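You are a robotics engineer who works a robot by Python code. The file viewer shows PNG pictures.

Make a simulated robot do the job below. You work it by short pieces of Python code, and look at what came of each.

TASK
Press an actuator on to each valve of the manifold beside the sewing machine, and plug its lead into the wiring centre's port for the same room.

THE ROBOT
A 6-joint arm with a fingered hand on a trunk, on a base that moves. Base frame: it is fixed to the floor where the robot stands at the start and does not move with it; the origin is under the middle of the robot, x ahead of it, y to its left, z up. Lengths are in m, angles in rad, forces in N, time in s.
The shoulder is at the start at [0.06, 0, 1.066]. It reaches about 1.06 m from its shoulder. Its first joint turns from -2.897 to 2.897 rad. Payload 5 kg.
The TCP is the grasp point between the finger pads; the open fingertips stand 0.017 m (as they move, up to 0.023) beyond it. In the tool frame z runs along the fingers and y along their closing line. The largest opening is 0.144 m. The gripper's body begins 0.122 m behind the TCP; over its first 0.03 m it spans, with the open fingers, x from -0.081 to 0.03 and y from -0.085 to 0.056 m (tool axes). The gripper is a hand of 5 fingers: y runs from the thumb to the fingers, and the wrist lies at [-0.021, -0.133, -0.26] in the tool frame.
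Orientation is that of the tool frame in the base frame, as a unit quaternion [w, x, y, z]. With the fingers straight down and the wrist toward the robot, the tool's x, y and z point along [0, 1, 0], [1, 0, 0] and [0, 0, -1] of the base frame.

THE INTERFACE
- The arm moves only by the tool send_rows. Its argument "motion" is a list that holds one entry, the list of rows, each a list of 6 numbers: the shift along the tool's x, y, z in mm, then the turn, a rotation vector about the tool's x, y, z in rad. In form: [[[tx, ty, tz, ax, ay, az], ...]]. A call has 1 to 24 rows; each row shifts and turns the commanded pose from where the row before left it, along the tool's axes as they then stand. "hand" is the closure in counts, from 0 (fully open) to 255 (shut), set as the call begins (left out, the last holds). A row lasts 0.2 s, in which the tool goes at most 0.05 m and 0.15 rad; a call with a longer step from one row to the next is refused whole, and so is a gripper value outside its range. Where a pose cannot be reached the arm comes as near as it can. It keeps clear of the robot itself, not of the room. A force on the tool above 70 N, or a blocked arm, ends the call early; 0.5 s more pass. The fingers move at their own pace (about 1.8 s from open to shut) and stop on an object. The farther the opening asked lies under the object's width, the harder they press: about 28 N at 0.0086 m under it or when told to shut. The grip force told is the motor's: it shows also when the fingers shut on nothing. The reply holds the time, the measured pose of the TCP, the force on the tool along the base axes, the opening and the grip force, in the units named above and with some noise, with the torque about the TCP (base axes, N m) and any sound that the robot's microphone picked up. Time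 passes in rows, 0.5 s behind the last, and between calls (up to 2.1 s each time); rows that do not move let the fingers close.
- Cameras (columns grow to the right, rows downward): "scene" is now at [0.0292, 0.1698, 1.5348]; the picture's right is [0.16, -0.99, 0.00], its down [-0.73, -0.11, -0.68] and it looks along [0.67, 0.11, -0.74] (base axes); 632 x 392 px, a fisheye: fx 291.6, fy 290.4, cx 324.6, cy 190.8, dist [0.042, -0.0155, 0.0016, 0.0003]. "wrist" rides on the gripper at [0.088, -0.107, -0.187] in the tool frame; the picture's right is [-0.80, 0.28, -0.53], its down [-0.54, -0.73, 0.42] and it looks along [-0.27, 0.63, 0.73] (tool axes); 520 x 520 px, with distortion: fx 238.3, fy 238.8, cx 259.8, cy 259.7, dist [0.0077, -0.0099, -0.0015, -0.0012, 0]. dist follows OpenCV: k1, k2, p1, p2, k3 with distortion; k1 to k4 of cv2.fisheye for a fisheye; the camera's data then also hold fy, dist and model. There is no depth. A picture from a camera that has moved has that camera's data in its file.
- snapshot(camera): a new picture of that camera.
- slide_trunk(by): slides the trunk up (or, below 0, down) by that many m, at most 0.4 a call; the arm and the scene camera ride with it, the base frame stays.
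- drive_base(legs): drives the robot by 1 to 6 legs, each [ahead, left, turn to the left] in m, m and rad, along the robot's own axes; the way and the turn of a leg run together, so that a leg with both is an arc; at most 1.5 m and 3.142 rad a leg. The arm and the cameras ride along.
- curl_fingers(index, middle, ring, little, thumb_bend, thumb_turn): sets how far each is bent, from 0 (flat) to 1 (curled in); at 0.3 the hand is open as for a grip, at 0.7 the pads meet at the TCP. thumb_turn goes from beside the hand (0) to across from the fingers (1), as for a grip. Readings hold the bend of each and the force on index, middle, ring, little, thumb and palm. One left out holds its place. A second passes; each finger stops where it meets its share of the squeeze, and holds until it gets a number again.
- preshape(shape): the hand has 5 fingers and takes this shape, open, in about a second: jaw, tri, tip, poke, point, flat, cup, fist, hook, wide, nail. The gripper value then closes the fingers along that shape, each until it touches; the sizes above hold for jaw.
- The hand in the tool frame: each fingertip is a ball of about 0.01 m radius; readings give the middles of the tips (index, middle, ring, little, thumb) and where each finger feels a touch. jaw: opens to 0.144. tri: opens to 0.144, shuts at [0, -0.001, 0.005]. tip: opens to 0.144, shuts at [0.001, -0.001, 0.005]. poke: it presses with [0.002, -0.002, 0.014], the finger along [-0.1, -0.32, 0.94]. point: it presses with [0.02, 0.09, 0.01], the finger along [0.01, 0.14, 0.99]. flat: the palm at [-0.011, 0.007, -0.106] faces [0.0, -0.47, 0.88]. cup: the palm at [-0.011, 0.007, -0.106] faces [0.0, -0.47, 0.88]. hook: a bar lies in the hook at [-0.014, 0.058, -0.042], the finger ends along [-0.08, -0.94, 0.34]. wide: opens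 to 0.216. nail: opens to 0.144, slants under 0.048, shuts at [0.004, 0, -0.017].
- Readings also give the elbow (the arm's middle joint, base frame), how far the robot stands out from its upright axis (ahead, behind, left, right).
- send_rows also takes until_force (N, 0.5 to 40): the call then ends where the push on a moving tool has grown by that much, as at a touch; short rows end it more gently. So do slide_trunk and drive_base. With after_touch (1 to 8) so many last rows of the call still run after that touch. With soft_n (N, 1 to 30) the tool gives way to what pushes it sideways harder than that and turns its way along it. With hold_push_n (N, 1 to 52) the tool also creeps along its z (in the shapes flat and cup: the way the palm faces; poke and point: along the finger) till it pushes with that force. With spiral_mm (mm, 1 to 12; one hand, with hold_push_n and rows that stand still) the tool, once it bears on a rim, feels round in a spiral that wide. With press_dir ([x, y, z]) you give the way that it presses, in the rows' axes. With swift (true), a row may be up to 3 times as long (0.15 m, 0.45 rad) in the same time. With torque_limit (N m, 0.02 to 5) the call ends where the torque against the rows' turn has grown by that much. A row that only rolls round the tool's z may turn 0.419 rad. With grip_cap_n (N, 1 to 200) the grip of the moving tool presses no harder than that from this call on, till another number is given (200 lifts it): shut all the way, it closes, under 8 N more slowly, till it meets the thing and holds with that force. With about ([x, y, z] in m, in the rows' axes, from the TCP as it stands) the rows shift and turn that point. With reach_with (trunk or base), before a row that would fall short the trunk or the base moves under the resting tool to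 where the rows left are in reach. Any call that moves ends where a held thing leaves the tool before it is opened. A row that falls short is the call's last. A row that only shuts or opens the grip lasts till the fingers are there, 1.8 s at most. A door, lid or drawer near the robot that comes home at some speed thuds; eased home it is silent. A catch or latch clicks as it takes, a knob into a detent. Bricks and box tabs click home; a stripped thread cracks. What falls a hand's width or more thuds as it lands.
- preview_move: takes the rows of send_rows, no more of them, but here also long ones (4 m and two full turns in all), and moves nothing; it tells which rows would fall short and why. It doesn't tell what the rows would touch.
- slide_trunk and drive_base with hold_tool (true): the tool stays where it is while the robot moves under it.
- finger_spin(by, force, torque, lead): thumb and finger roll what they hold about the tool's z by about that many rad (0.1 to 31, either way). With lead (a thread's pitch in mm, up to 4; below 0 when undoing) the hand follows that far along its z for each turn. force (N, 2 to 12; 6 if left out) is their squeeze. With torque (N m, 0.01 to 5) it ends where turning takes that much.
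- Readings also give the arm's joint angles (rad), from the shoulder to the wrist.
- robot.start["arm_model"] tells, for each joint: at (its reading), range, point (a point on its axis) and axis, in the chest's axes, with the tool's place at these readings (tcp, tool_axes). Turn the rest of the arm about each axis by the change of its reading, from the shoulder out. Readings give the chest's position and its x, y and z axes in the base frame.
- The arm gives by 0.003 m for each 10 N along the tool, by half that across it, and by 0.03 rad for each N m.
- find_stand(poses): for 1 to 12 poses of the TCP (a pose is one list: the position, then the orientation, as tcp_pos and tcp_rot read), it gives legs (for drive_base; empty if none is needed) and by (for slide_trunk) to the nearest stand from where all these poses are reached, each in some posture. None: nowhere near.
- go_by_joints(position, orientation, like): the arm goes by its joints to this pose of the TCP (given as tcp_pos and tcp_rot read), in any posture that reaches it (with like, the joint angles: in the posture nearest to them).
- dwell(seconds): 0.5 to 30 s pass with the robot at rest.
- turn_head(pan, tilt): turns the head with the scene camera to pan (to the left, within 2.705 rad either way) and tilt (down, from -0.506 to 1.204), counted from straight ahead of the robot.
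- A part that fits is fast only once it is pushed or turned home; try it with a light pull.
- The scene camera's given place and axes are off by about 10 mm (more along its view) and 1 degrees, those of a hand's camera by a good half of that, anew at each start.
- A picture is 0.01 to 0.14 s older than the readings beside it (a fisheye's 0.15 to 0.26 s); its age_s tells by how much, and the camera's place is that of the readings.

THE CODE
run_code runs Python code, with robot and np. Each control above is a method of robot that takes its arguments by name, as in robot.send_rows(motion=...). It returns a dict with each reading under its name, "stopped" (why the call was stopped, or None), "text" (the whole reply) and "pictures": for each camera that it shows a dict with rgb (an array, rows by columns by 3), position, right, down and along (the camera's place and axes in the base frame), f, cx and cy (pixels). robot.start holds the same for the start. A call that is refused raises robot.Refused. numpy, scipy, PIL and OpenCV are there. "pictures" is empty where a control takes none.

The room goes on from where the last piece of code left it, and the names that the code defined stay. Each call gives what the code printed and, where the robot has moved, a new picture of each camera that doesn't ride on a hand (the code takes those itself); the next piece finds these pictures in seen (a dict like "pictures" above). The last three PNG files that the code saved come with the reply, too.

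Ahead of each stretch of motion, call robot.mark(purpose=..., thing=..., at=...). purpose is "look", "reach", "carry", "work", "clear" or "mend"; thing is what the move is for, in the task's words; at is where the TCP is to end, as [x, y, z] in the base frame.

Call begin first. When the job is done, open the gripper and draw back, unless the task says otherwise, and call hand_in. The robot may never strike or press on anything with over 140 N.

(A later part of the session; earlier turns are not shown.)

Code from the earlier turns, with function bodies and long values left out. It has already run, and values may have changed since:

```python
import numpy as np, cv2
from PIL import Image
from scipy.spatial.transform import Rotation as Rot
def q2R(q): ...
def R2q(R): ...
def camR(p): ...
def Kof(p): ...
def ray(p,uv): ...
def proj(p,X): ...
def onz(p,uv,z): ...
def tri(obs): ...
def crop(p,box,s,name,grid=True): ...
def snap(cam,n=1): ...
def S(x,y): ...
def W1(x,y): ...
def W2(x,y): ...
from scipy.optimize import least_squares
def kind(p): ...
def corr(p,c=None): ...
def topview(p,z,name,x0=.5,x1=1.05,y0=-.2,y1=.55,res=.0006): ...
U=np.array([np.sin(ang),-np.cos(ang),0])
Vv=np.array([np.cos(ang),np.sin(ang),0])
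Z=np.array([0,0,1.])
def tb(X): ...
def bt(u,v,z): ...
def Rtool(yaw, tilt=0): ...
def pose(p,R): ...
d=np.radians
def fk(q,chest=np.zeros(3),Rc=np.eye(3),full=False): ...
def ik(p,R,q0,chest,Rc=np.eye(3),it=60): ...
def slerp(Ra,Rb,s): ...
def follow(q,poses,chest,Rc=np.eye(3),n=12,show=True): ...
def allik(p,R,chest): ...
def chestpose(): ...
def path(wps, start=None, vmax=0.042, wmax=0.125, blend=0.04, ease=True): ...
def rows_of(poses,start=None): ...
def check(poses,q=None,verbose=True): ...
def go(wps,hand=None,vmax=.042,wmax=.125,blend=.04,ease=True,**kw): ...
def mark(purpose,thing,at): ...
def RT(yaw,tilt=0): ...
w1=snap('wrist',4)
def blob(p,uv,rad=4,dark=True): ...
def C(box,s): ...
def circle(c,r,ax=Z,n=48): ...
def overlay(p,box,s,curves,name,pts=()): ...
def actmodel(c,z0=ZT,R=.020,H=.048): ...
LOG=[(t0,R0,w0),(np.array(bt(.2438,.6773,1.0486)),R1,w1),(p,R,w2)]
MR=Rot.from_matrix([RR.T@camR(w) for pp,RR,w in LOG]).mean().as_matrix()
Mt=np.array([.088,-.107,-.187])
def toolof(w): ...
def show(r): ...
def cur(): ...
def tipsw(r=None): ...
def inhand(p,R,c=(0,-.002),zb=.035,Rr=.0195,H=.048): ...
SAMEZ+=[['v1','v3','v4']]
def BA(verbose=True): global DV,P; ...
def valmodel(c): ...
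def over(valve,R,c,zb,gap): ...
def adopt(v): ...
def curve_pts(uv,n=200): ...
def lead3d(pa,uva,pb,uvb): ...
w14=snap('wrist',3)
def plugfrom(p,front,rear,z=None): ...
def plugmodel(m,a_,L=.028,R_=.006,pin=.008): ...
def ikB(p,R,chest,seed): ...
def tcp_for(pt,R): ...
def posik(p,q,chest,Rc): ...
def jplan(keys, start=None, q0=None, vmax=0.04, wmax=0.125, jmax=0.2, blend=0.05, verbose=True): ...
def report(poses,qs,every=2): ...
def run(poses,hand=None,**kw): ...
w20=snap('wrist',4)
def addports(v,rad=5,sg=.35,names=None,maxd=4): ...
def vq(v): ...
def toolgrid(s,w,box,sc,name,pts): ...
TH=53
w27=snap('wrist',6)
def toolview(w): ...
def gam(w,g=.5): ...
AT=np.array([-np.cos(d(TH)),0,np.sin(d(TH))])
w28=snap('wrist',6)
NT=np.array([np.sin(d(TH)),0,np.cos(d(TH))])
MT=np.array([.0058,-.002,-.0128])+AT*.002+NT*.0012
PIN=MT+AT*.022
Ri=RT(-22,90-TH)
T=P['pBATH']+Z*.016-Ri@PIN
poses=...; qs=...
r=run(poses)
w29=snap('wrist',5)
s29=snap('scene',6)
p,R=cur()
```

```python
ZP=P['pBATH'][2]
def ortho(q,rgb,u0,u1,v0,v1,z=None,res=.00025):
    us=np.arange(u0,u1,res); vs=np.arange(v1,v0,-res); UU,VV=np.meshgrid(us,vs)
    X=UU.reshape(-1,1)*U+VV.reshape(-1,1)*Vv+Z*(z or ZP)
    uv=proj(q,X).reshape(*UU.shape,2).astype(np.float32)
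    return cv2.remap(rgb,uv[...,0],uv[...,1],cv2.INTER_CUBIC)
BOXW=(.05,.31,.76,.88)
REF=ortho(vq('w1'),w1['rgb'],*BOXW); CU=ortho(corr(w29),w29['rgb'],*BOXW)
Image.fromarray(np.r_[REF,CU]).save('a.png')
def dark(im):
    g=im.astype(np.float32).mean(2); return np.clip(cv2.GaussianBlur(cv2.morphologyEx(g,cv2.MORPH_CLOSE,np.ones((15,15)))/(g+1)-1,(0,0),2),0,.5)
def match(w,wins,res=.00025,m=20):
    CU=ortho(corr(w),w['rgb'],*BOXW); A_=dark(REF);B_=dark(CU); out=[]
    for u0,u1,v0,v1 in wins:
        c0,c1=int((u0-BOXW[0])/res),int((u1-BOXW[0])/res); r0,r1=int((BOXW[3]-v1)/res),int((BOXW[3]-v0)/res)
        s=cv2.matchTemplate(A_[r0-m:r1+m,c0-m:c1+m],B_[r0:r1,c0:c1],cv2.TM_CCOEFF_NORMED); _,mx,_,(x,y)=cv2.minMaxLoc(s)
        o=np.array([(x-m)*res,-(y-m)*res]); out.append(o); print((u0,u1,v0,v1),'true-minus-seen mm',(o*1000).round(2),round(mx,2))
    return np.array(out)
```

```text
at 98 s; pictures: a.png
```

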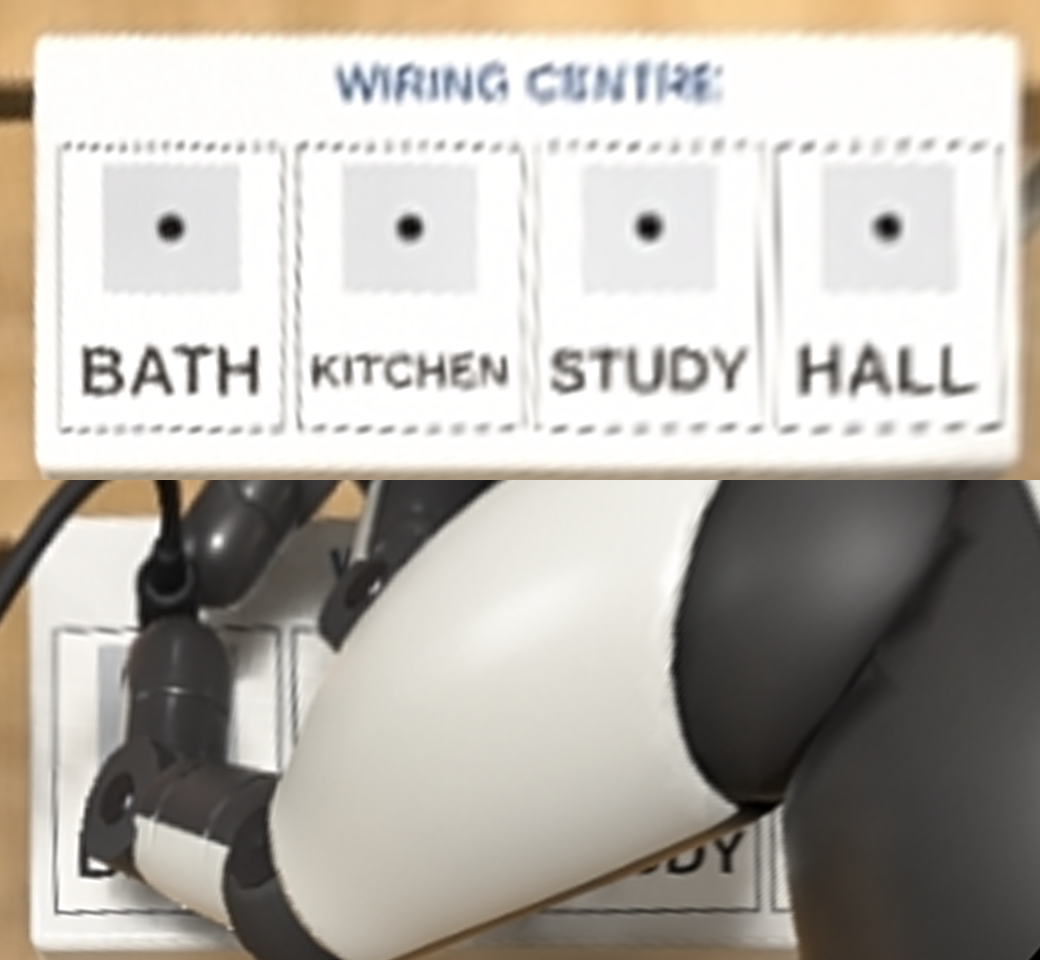

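```python
th2=d(TH+1.8); AT2=np.array([-np.cos(th2),0,np.sin(th2)])
# rear toward +n means the tip leans toward -n
AT2=AT*np.cos(d(1.8))-NT*np.sin(d(1.8)); MT2=MT+NT*.0008; PIN=MT2+AT2*.022
overlay(gam(toolview(w29)),(245,275,285,325),18,plugmodel(MT2,AT2),'w.png')
def upright(R,at):
    a_=R@at; ax=np.cross(a_,-Z); return Rot.from_rotvec(ax/np.linalg.norm(ax)*np.arcsin(np.linalg.norm(ax))).as_matrix()@R
p,R=cur(); Ri=upright(R,AT2); port=P['pBATH']+bt(-.0012,-.0006,0)
print(tb(p+R@PIN-port),Rot.from_matrix(R.T@Ri).as_rotvec())
```

```text
[ 0.0004 -0.0001  0.0164] [-0.0002024   0.03501759 -0.00016274]
at 98 s; pictures: w.png
```

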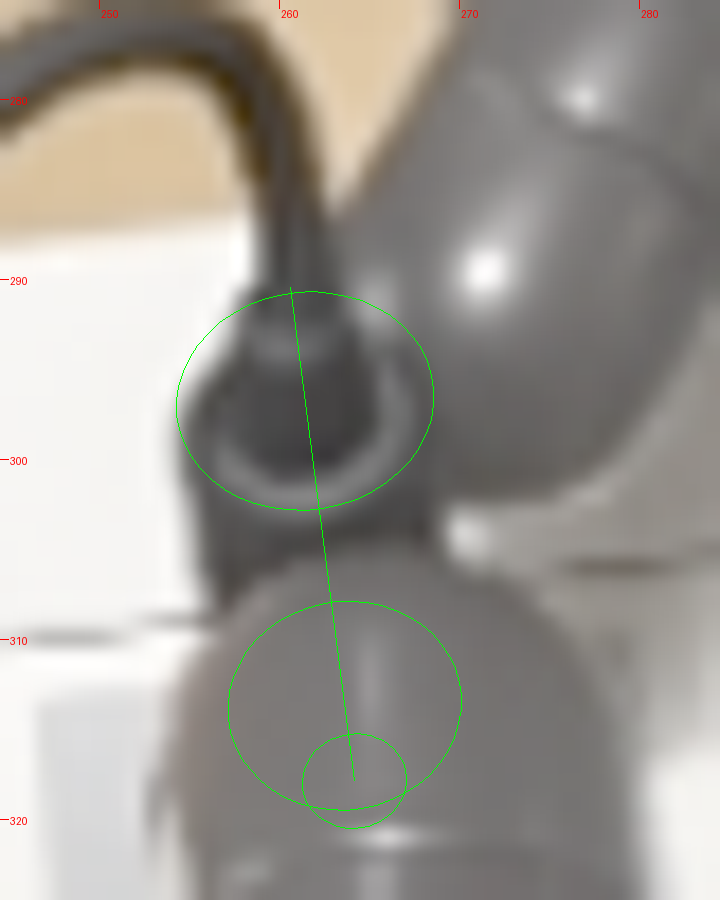

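```python
mark('work','plug the black lead into the BATH port',port-Ri@PIN-Z*.008)
T=port+Z*.005-Ri@PIN
r=go([(T,Ri)],vmax=.008)
w30=snap('wrist',5); p,R=cur()
o=match(w30,[(.058,.072,.835,.85),(.058,.068,.766,.78),(.112,.128,.838,.848)])
overlay(gam(toolview(w30)),(245,275,285,325),18,plugmodel(MT2,AT2),'w.png')
Image.fromarray(np.r_[REF,ortho(corr(w30),w30['rgb'],*BOXW)]).save('a.png'); print(tb(p+R@PIN-P['pBATH']))
```

```text
t 98.6 stopped: None | tb [0.091  0.8268 0.9317] F [-0.2, 0.1, 0.5] T [0.0, 0.0, 0.0] w 0.0033 gf 5.2 [4.9, 0.1, 0.0, 0.0, 5.1, 0.0] q [-0.03  0.66  0.    1.52  1.1   0.58 -0.85]
   > touch: [[0.006, 0.0038, -0.0127], -, -, -, [0.006, -0.0079, -0.0131]]
   err mm [ 1.8  0.3 -0.7] rad [0.006 0.002 0.001]
(0.058, 0.072, 0.835, 0.85) true-minus-seen mm [-0.25 -0.25] 0.92
(0.058, 0.068, 0.766, 0.78) true-minus-seen mm [-0.5 -0.5] 0.77
(0.112, 0.128, 0.838, 0.848) true-minus-seen mm [0. 0.] 0.74
[-0.001   0.0012  0.0043]
at 99 s; pictures: scene, w.png, a.png
```

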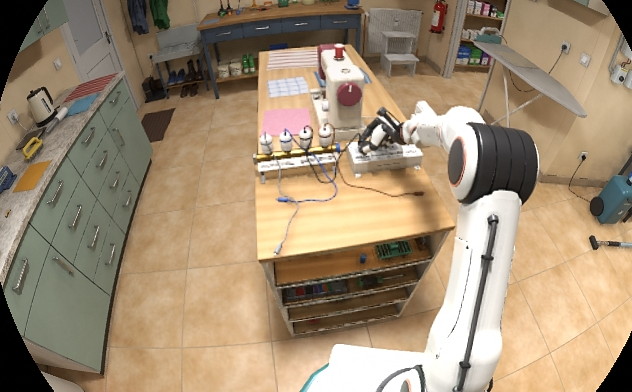

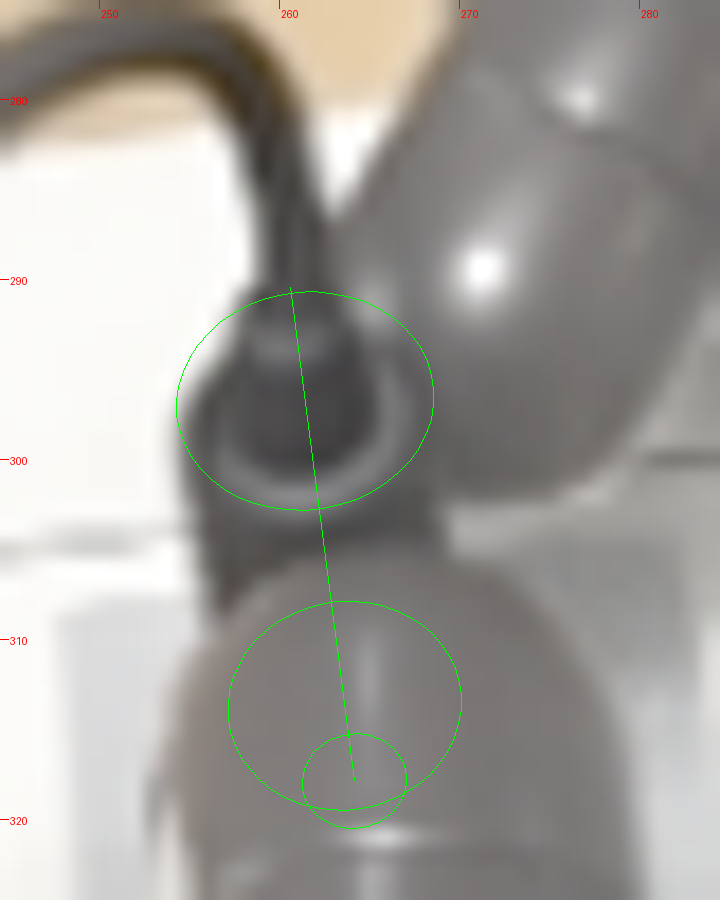

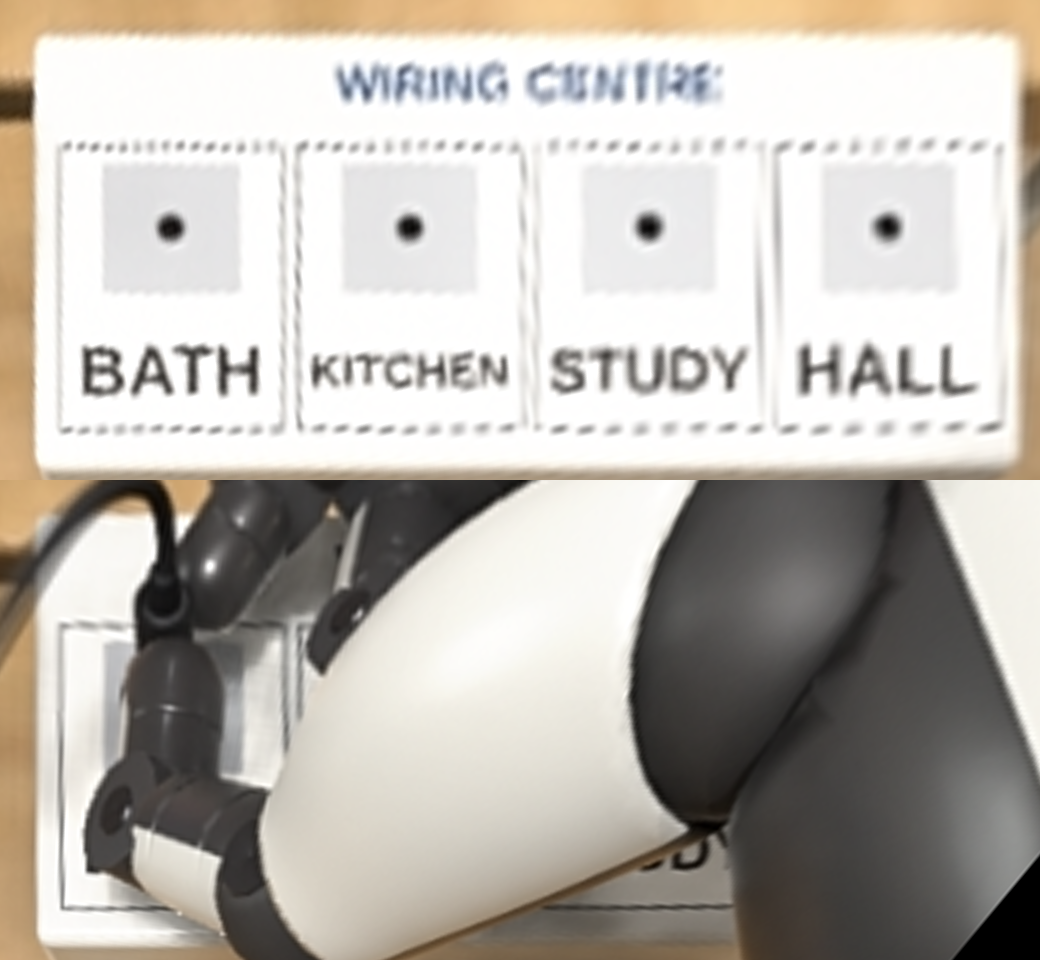

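```python
p,R=cur(); p1=p+bt(.0013,-.0009,-.001)
r=show(robot.send_rows(motion=[rows_of([(p1-Z*.001*i,R) for i in range(14)])],until_force=2.5,hand=255,grip_cap_n=15)); print(r['fingertips'])
w31=snap('wrist',5); p,R=cur(); print('pin',tb(p+R@PIN-P['pBATH']),tb(LOG[-1][0]+R@PIN-P['pBATH']))
o=match(w31,[(.058,.072,.835,.85),(.058,.068,.766,.78)])
overlay(gam(toolview(w31)),(245,275,285,325),18,plugmodel(MT2,AT2),'w.png')
```

```text
t 101.2 stopped: stopped in row 8: the force on the tool changed by as much as was asked; the commanded pose now lies on the row's line, as far along as the tool got | tb [0.0927 0.8257 0.9265] F [-0.1, -1.4, -0.5] T [0.02, 0.01, -0.01] w 0.0026 gf 9.0 [6.8, 0.1, 0.1, 0.0, 7.1, 0.0] q [-0.03  0.66  0.    1.52  1.12  0.58 -0.86]
   > touch: [[0.0055, 0.0034, -0.0061], -, -, -, [0.0067, -0.0082, -0.0059]]
   > stopped in row 8: the force on the tool changed by as much as was asked; the commanded pose now lies on the row's line, as far along as the tool got
[[0.0049, 0.0113, -0.0154], [-0.0121, -0.0039, -0.0842], [-0.0353, -0.0059, -0.0926], [-0.0534, -0.0084, -0.1001], [0.0031, -0.0145, -0.0173]]
pin [ 0.0007  0.0001 -0.0008] [-0.0021  0.0014 -0.0016]
(0.058, 0.072, 0.835, 0.85) true-minus-seen mm [-1.25  0.  ] 0.91
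(0.058, 0.068, 0.766, 0.78) true-minus-seen mm [-1.25 -0.5 ] 0.85
at 101 s; pictures: scene, w.png
```

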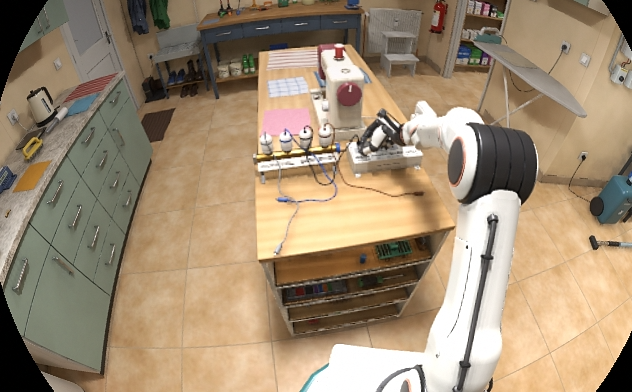

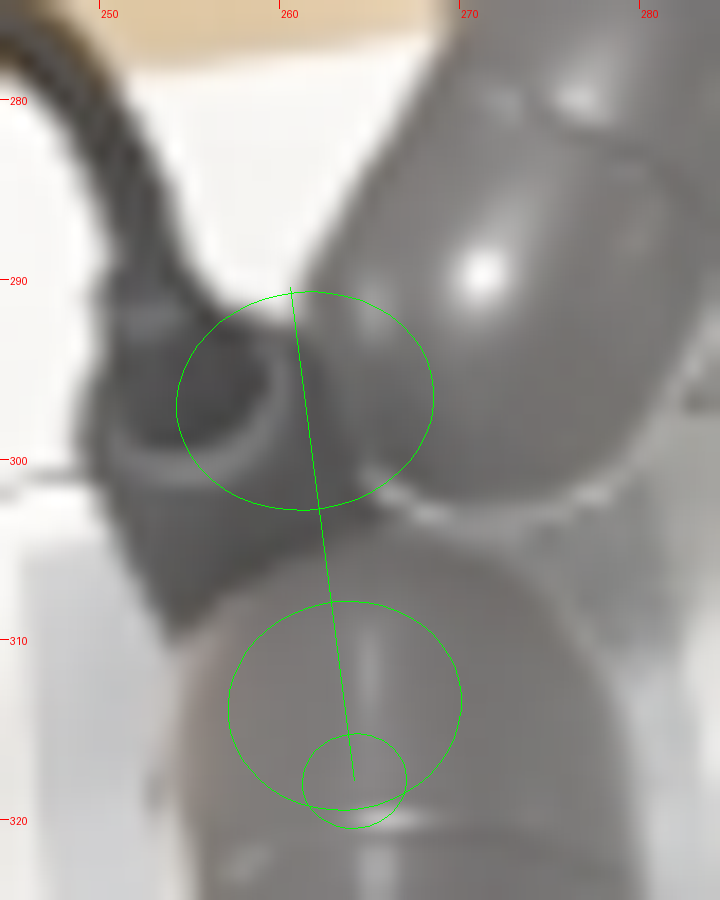

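```python
def fitplug(w,rear,end=None,edges=(),anchor=None,y0=-.002,x0=None,sy=.0005,verbose=True):
    q=corr(toolview(w))
    def mk(x):
        at=np.array([-np.cos(x[2]),x[4],np.sin(x[2])]); at/=np.linalg.norm(at); return np.array([x[0],x[3],x[1]]),at
    def res(x):
        m,at=mk(x); r=list((proj(q,m-at*.014)-rear)/.4)
        if end is not None: r+=list((proj(q,m-at*.0225)-end)/np.array([.4,1.]))
        for e in edges:
            dd=ray(q,e); n=np.cross(dd,at); n/=np.linalg.norm(n); r.append((abs(n@(m-q['position']))-.006)/.0003)
        if anchor is not None: r+=list(np.cross(anchor-m,at)/.0007)
        r+=[(x[3]-y0)/sy,x[4]/.03]
        return r
    s=least_squares(res,x0 if x0 is not None else [.006,-.01,1.,y0,0],x_scale=[.001,.001,.05,.001,.05]); m,at=mk(s.x)
    if verbose: print('m',m.round(4),'theta %.1f'%np.degrees(s.x[2]),'ay %.3f'%s.x[4],'res',np.round(s.fun,1),'pin',(m+at*.022).round(4))
    return m,at
e=C((245,275),18)
MT3,AT3=fitplug(w31,e(200,392),e(146,272),[e(80,450),e(120,540),e(168,630),e(335,400)],np.array([.0061,-.0024,-.006]),y0=-.0022)
m_,a__=fitplug(w30,e(303,405),e(290,300),[e(182,470),e(200,560),e(445,510)],None)
print(PIN)
overlay(gam(toolview(w31)),(240,275,285,330),16,plugmodel(MT3,AT3),'w.png')
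p,R=cur(); print(tb(p+R@(MT3+AT3*.022)-P['pBATH'])+[-.00125,0,0], tb(R@AT3))
s31=snap('scene',8); overlay(s31,(340,120,390,165),18,plugmodel(p+R@MT3,R@AT3),'a.png')
```

```text
m [ 0.0079 -0.0023 -0.0076] theta 40.8 ay -0.005 res [-0.7  0.   0.1  0.6  0.   0.5 -0.2 -0.2 -0.1  0.  -0.1 -0.1 -0.2] pin [-0.0087 -0.0024  0.0068]
m [ 0.0059 -0.002  -0.0096] theta 50.9 ay 0.001 res [ 0.1  0.  -0.2  0.   0.3  0.   0.2 -0.1  0. ] pin [-0.008  -0.002   0.0075]
[-0.00759164 -0.002       0.00714634]
[ 0.00035 -0.0007  -0.0013 ] [ 0.1617 -0.0749 -0.984 ]
at 101 s; pictures: w.png, a.png
```

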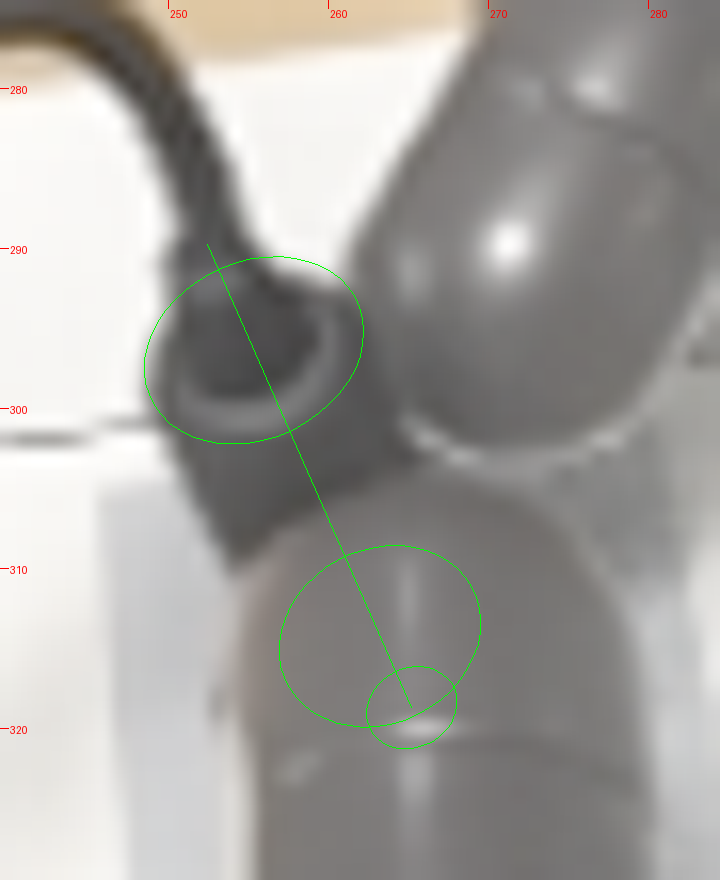

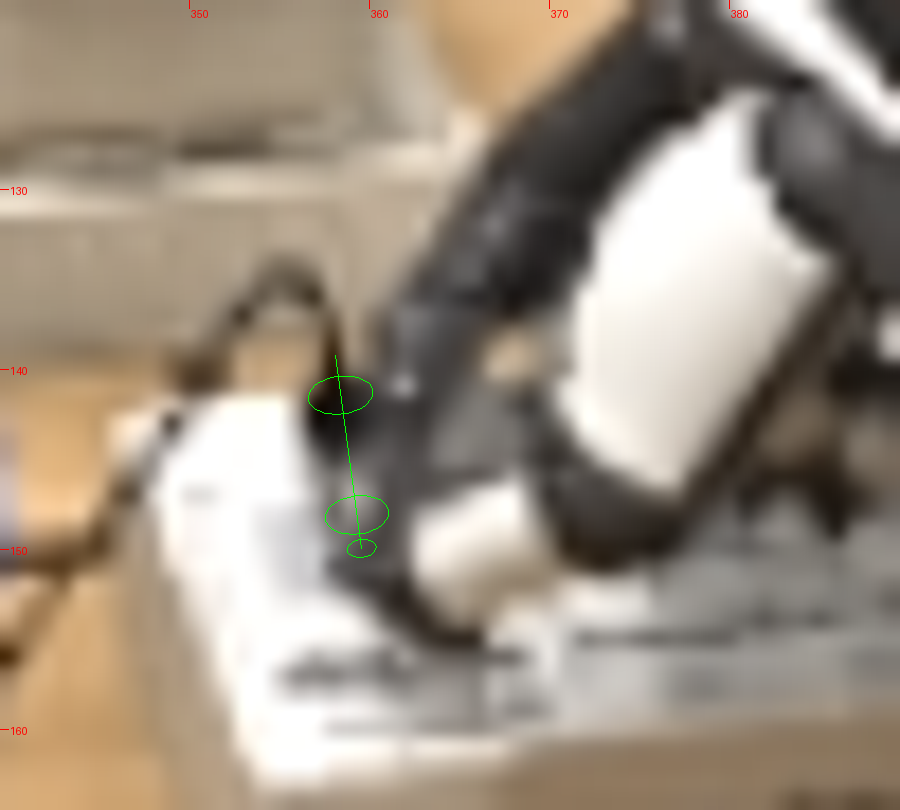

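```python
p,R=cur(); nh=R@NT; nh[2]=0; nh/=np.linalg.norm(nh)
step=-Z*.001-nh*.0003
r=show(robot.send_rows(motion=[rows_of([(p+step*(i+1),R) for i in range(10)])],until_force=4)); print(r['fingertips'])
w32=snap('wrist',5); p,R=cur(); print('pin',tb(p+R@(MT3+AT3*.022)-P['pBATH']),tb(LOG[-1][0]+R@(MT3+AT3*.022)-P['pBATH']))
o=match(w32,[(.058,.072,.835,.85),(.058,.068,.766,.78)])
overlay(gam(toolview(w32)),(240,275,285,330),16,plugmodel(MT3,AT3),'w.png')
```

```text
t 103.1 stopped: stopped in row 7: the force on the tool changed by as much as was asked; the commanded pose now lies on the row's line, as far along as the tool got | tb [0.0931 0.8239 0.9242] F [-0.6, -0.4, 0.5] T [0.03, -0.01, 0.02] w 0.0022 gf 15.1 [12.6, 0.1, 0.0, 0.0, 12.7, 0.0] q [-0.03  0.67  0.    1.52  1.13  0.58 -0.87]
   > touch: [[0.0103, 0.0053, -0.005], -, -, -, [0.0108, -0.0079, -0.0073]]
   > stopped in row 7: the force on the tool changed by as much as was asked; the commanded pose now lies on the row's line, as far along as the tool got
[[0.006, 0.0121, -0.0147], [-0.0121, -0.0039, -0.0842], [-0.0361, -0.0066, -0.0926], [-0.0534, -0.0084, -0.1001], [0.0021, -0.0138, -0.0174]]
pin [ 0.002  -0.0025 -0.0036] [ 0.0008 -0.001  -0.0044]
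(0.058, 0.072, 0.835, 0.85) true-minus-seen mm [0.25 1.25] 0.89
(0.058, 0.068, 0.766, 0.78) true-minus-seen mm [0.   0.75] 0.87
at 103 s; pictures: scene, w.png
```

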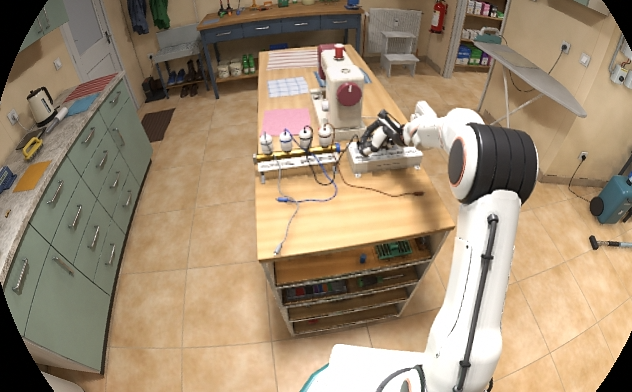

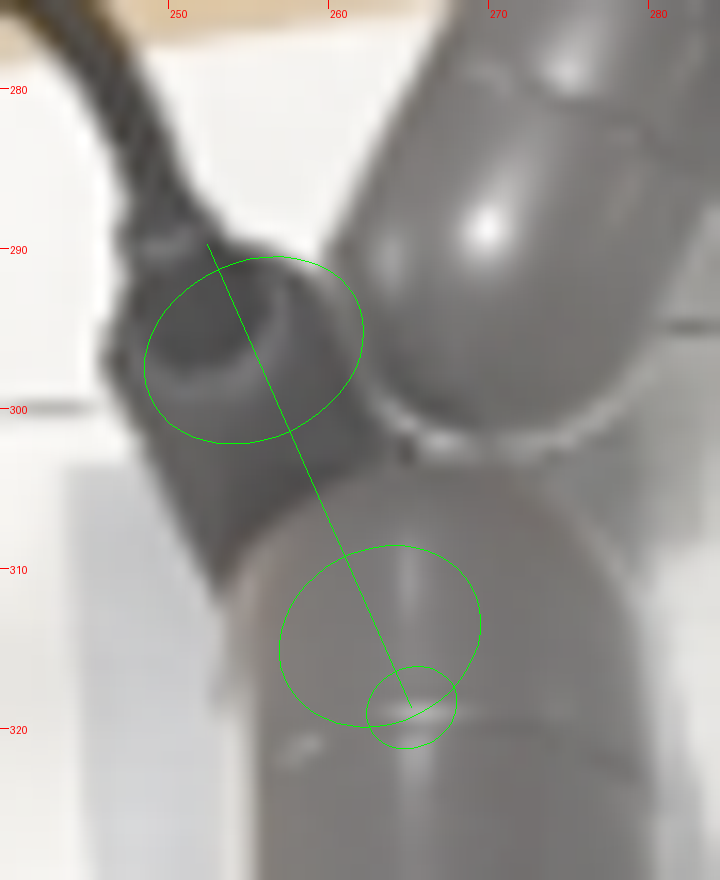

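```python
e=C((240,275),16)
MT4,AT4=fitplug(w32,e(205,335),e(155,215),[e(102,360),e(160,490),e(215,595),e(340,330)],np.array([.0105,-.0013,-.0062]),y0=-.0012)
overlay(gam(toolview(w32)),(240,275,285,330),16,plugmodel(MT4,AT4),'w.png')
p,R=cur(); print('pin',tb(p+R@(MT4+AT4*.022)-P['pBATH']))
B=np.array([.004,-.001,-.016]); n4=np.array([AT4[2],0,-AT4[0]]); print('ball along',(B-MT4)@AT4,'d',(MT4-B)@n4)
def boxlines(u0=.059,u1=.3055,v0=.7655,v1=.873,z0=.862,z1=.917):
    return [np.array([bt(u0,v0,z),bt(u1,v0,z),bt(u1,v1,z),bt(u0,v1,z),bt(u0,v0,z)]) for z in(z0,z1)]+[np.array([bt(u,v0,z0),bt(u,v0,z1)]) for u in(u0,u1)]
def dens(L): return [np.concatenate([np.linspace(a,b,20) for a,b in zip(l[:-1],l[1:])]) for l in L]
overlay(dict(w14,**{k:corr(w14,DV['w14'])[k] for k in('position','right','down','along')}),(170,125,230,195),11,dens(boxlines()),'w2.png')
overlay(dict(w20,**{k:corr(w20,DV['w20'])[k] for k in('position','right','down','along')}),(100,10,300,240),4.5,dens(boxlines()),'a.png')
```

```text
m [ 0.0096 -0.0013 -0.0054] theta 39.4 ay -0.014 res [ 0.4 -1.   0.9  0.9 -0.9  0.5  0.4  1.3 -0.   0.  -0.  -0.2 -0.5] pin [-0.0074 -0.0016  0.0085]
pin [ 0.0004 -0.001  -0.0041]
ball along -0.0024044218008363776 d 0.01170733369465518
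at 103 s; pictures: w.png, w2.png, a.png
```

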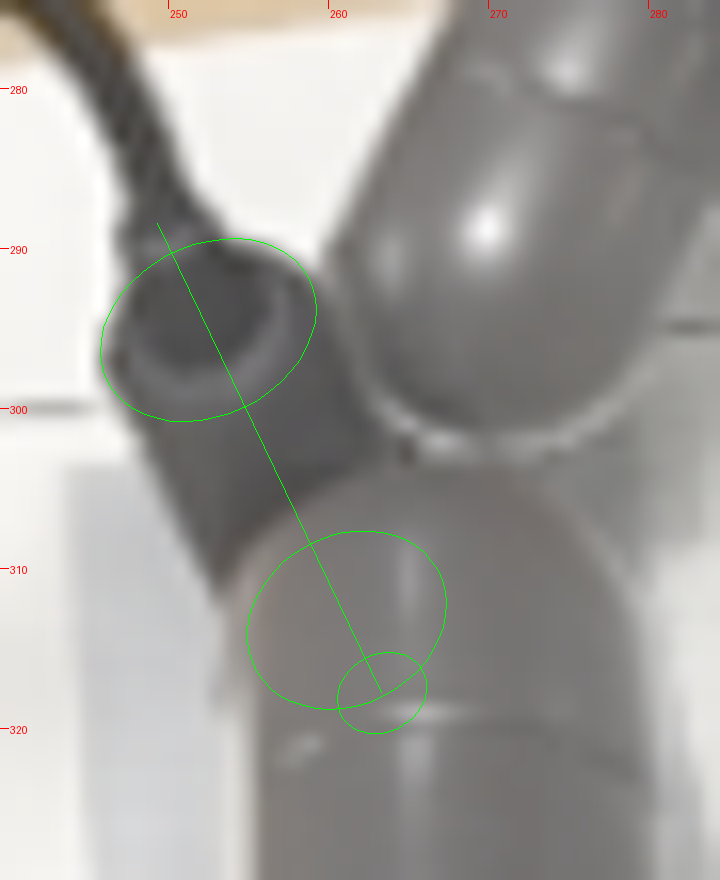

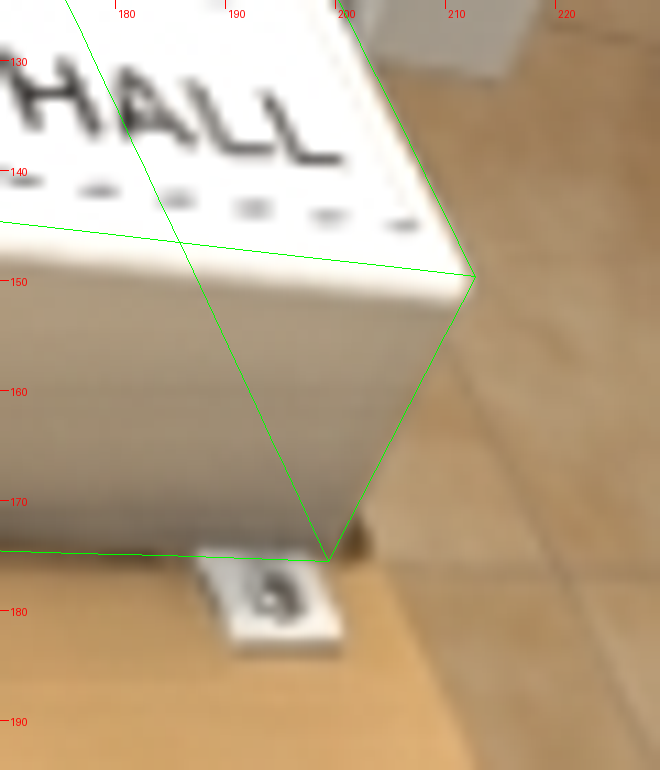

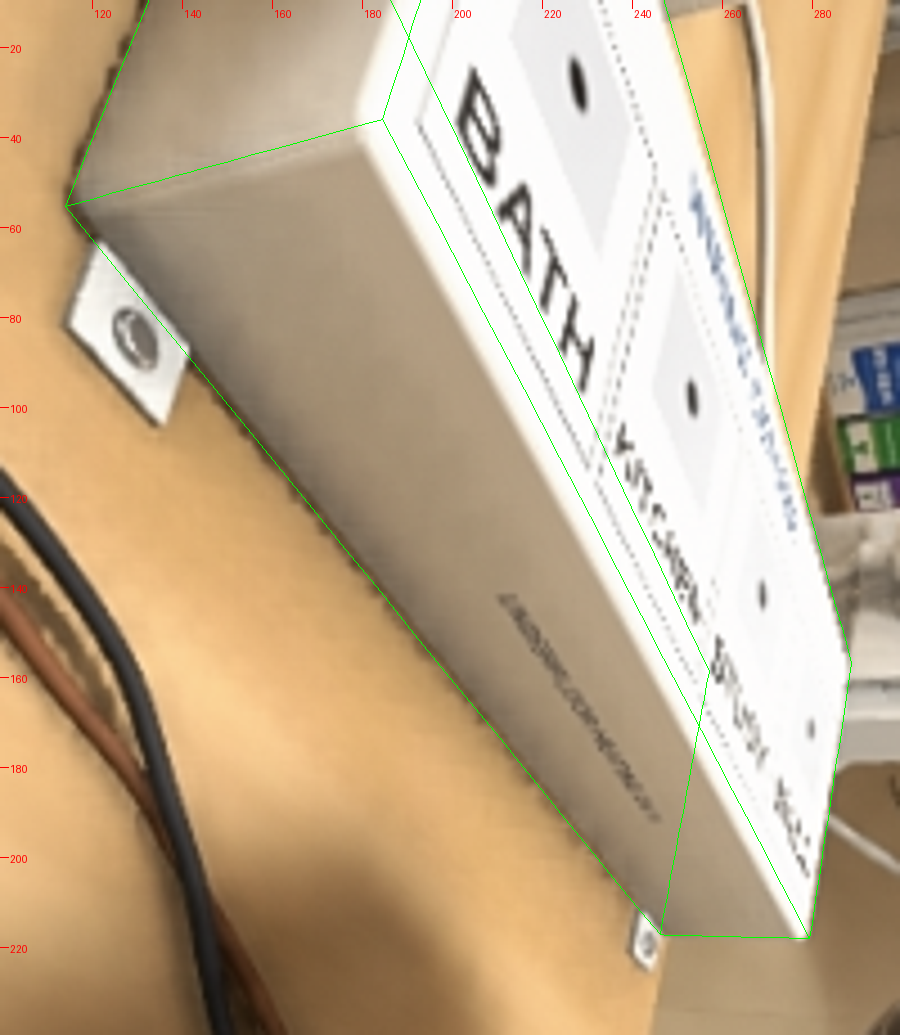

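```python
p,R=cur(); aw=R@AT4; lat=np.r_[aw[:2],0]*.019; print(tb(lat))
ps=[(p+lat*(i+1)/6-Z*.0002*(i+1),R) for i in range(6)]
ps+=[(ps[-1][0]-Z*.0008*(i+1),R) for i in range(8)]
r=show(robot.send_rows(motion=[rows_of(ps)],until_force=3)); print(r['fingertips'])
w33=snap('wrist',5); p,R=cur(); print(tb(LOG[-1][0]))
o=match(w33,[(.058,.072,.835,.85),(.058,.068,.766,.78)])
overlay(gam(toolview(w33)),(240,275,285,330),16,plugmodel(MT4,AT4),'w.png')
```

```text
[ 0.0034 -0.0017  0.    ]
t 104.6 stopped: stopped in row 5: the force on the tool changed by as much as was asked; the commanded pose now lies on the row's line, as far along as the tool got | tb [0.0944 0.8238 0.9246] F [2.0, 0.3, 1.2] T [0.04, -0.02, 0.0] w 0.0024 gf 15.4 [13.3, 0.1, 0.1, 0.1, 11.7, 0.0] q [-0.03  0.67  0.    1.52  1.13  0.58 -0.88]
   > touch: [[0.0096, 0.0037, -0.0052], -, -, -, [0.011, -0.0074, -0.0074]]
   > stopped in row 5: the force on the tool changed by as much as was asked; the commanded pose now lies on the row's line, as far along as the tool got
[[0.0047, 0.0105, -0.0152], [-0.0121, -0.0039, -0.0842], [-0.0361, -0.0066, -0.0926], [-0.0526, -0.0068, -0.0999], [0.0028, -0.015, -0.0181]]
[0.0935 0.825  0.9235]
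(0.058, 0.072, 0.835, 0.85) true-minus-seen mm [-0.25  0.25] 0.9
(0.058, 0.068, 0.766, 0.78) true-minus-seen mm [-0.75  0.  ] 0.84
at 105 s; pictures: scene, w.png
```

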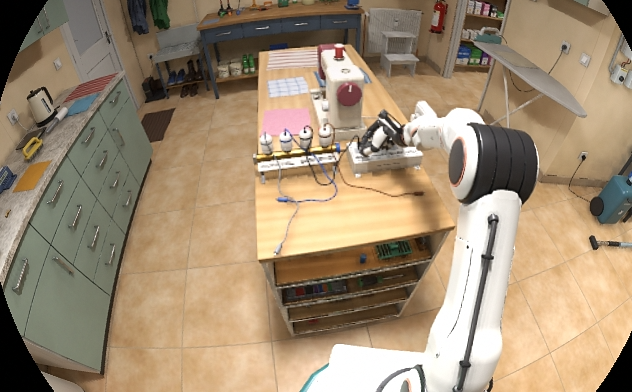

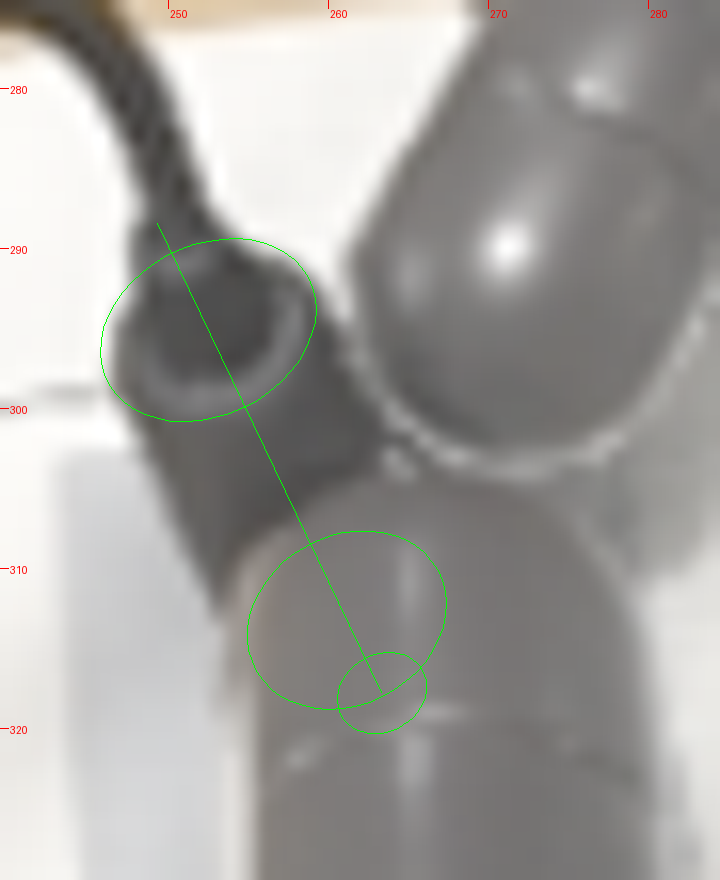

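```python
p,R=cur(); step=-nh*.0006+R[:,1]*.00015-Z*.0005
r=show(robot.send_rows(motion=[rows_of([(p+step*(i+1),R) for i in range(6)])+[[0]*6]*2])); print(r['fingertips'])
w34=snap('wrist',5); p,R=cur(); print(tb(LOG[-1][0]))
o=match(w34,[(.058,.072,.835,.85),(.058,.068,.766,.78)])
overlay(gam(toolview(w34)),(240,275,285,330),16,plugmodel(MT4,AT4),'w.png')
```

```text
t 106.2 stopped: None | tb [0.0966 0.8251 0.9226] F [0.0, 0.1, 4.2] T [0.01, 0.01, -0.03] w 0.0024 gf 15.4 [11.9, 0.0, 0.0, 0.1, 12.8, 0.0] q [-0.02  0.67  0.    1.52  1.13  0.59 -0.89]
   > mean force: [-0.24, 0.56, 3.92]
   > touch: [[0.0105, 0.0036, -0.005], -, -, -, [0.0102, -0.008, -0.0071]]
[[0.0047, 0.0105, -0.0152], [-0.0121, -0.0039, -0.0842], [-0.0361, -0.0066, -0.0926], [-0.0526, -0.0068, -0.0999], [0.0029, -0.0136, -0.0185]]
[0.097  0.8255 0.9222]
(0.058, 0.072, 0.835, 0.85) true-minus-seen mm [ 0.5 -0.5] 0.89
(0.058, 0.068, 0.766, 0.78) true-minus-seen mm [ 0.25 -1.  ] 0.91
at 106 s; pictures: scene, w.png
```

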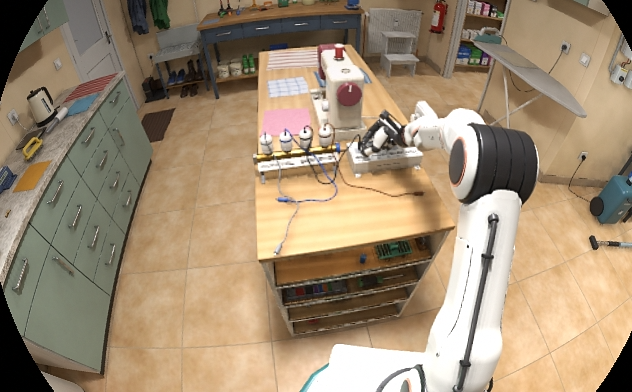

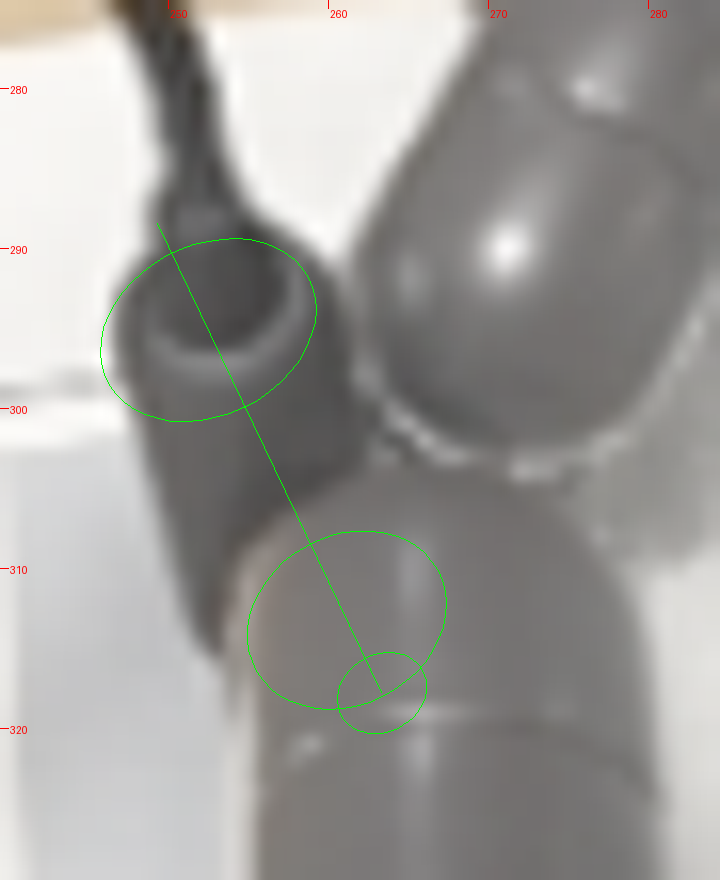

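```python
MT5,AT5=fitplug(w34,e(228,298),e(197,190),[e(113,330),e(155,500),e(195,640),e(350,330)],np.array([.0104,-.0022,-.006]),y0=-.002,sy=.0003)
overlay(gam(toolview(w34)),(240,275,285,330),16,plugmodel(MT5,AT5),'w.png')
p,R=cur(); print('pin',tb(p+R@(MT5+AT5*.022)-P['pBATH'])+[.0005,-.0005,0],tb(R@AT5))
s34=snap('scene',10); overlay(s34,(340,120,390,165),18,plugmodel(p+R@MT5,R@AT5),'a.png',[P['pBATH']]); crop(s34,(340,120,390,165),18,'w2.png')
```

```text
m [ 0.0129 -0.0021 -0.0085] theta 48.9 ay -0.008 res [-0.7 -0.2  0.7  0.5 -0.   0.6  0.1  0.5 -0.1  0.3 -0.1 -0.2 -0.3] pin [-0.0016 -0.0022  0.0081]
pin [ 1.0e-04  7.0e-04 -1.6e-03] [ 0.028  -0.0217 -0.9994]
at 106 s; pictures: w.png, a.png, w2.png
```

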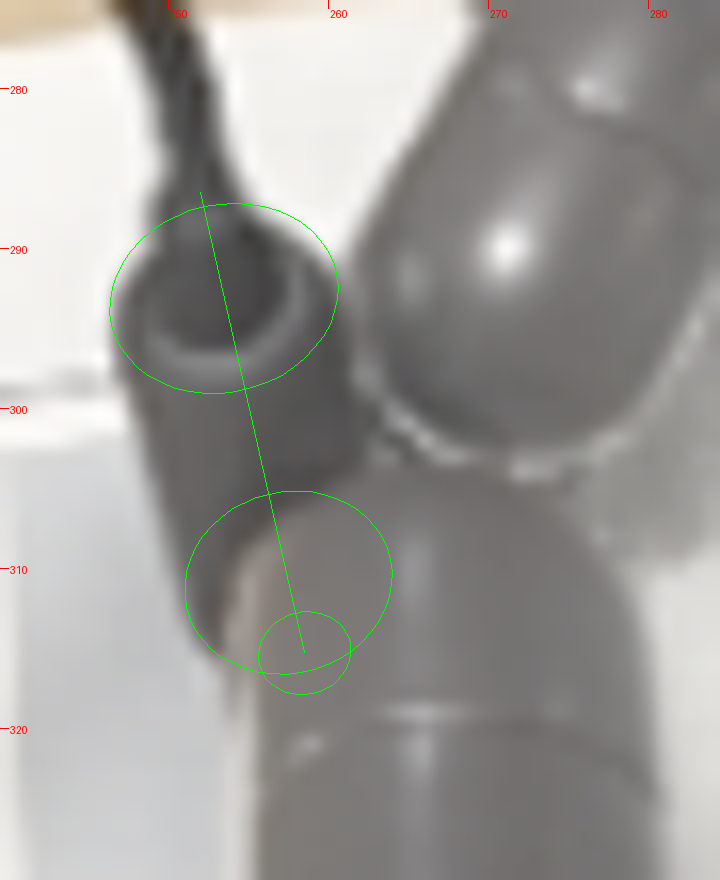

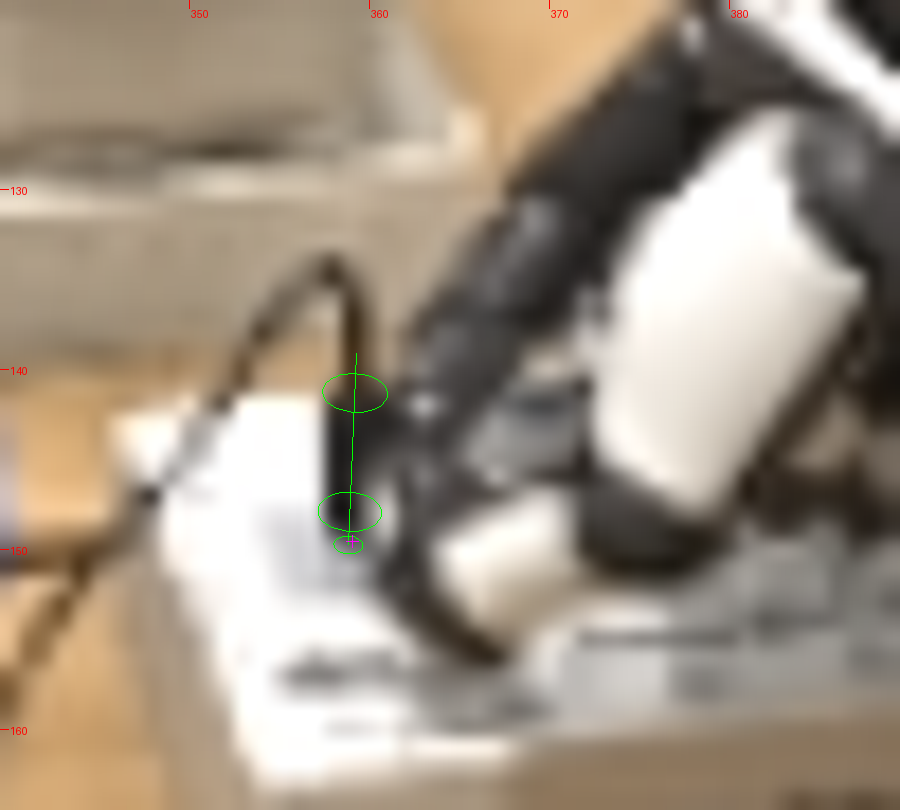

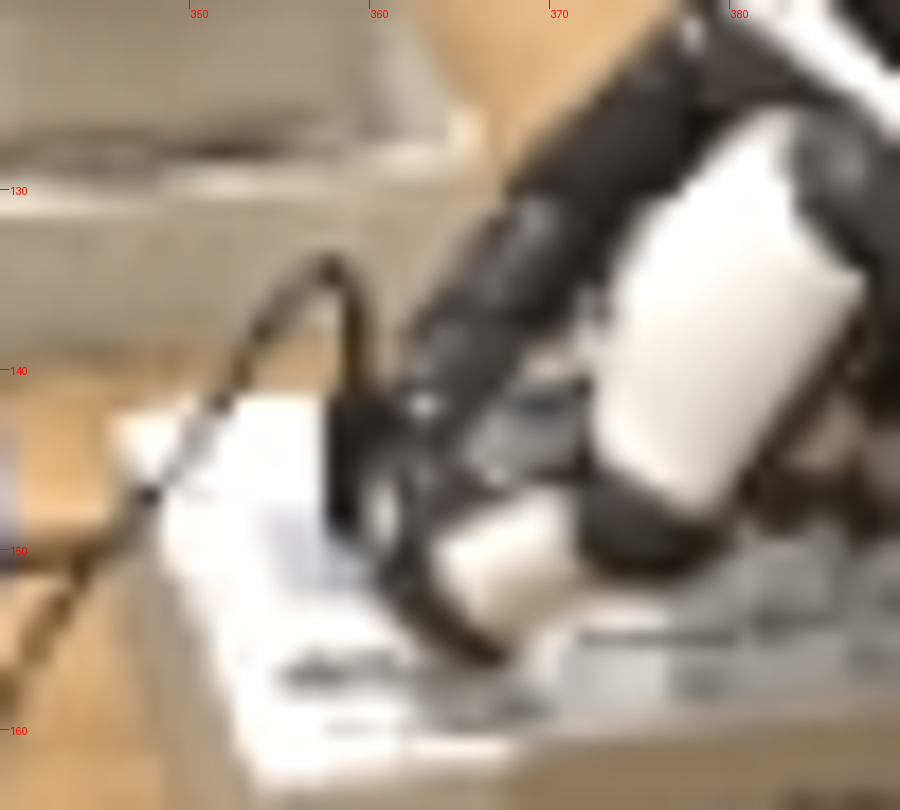

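```python
p,R=cur()
ps=[(p+nh*.0005+Z*.0005,R)]*6; ps+=[(ps[-1][0]-Z*.0012*(i+1),R) for i in range(8)]
r=show(robot.send_rows(motion=[rows_of(ps)+[[0]*6]*2],hand=255,grip_cap_n=28)); print(r['fingertips'])
w35=snap('wrist',5); p,R=cur(); print(tb(LOG[-1][0]))
o=match(w35,[(.058,.072,.835,.85),(.058,.068,.766,.78)])
overlay(gam(toolview(w35)),(240,275,285,330),16,plugmodel(MT5,AT5),'w.png')
s35=snap('scene',10); crop(s35,(340,120,390,165),18,'a.png')
```

```text
t 107.2 stopped: stopped in row 3: the held thing left the tool; the commanded pose is now the measured one | tb [0.0976 0.824  0.9203] F [0.5, 0.8, 1.0] T [-0.01, 0.03, 0.03] w 0.0001 gf 27.6 [0.1, 0.0, 0.0, 0.0, 0.0, 0.0] q [-0.02  0.67  0.    1.52  1.13  0.58 -0.89]
   > stopped in row 3: the held thing left the tool; the commanded pose is now the measured one
[[0.006, 0.0053, -0.0166], [-0.0121, -0.0039, -0.0842], [-0.0361, -0.0066, -0.0926], [-0.0531, -0.0081, -0.1003], [0.0008, -0.0079, -0.0202]]
[0.0968 0.8257 0.9196]
(0.058, 0.072, 0.835, 0.85) true-minus-seen mm [-0.5   0.75] 0.9
(0.058, 0.068, 0.766, 0.78) true-minus-seen mm [-5.  5.] 0.59
at 107 s; pictures: scene, w.png, a.png
```

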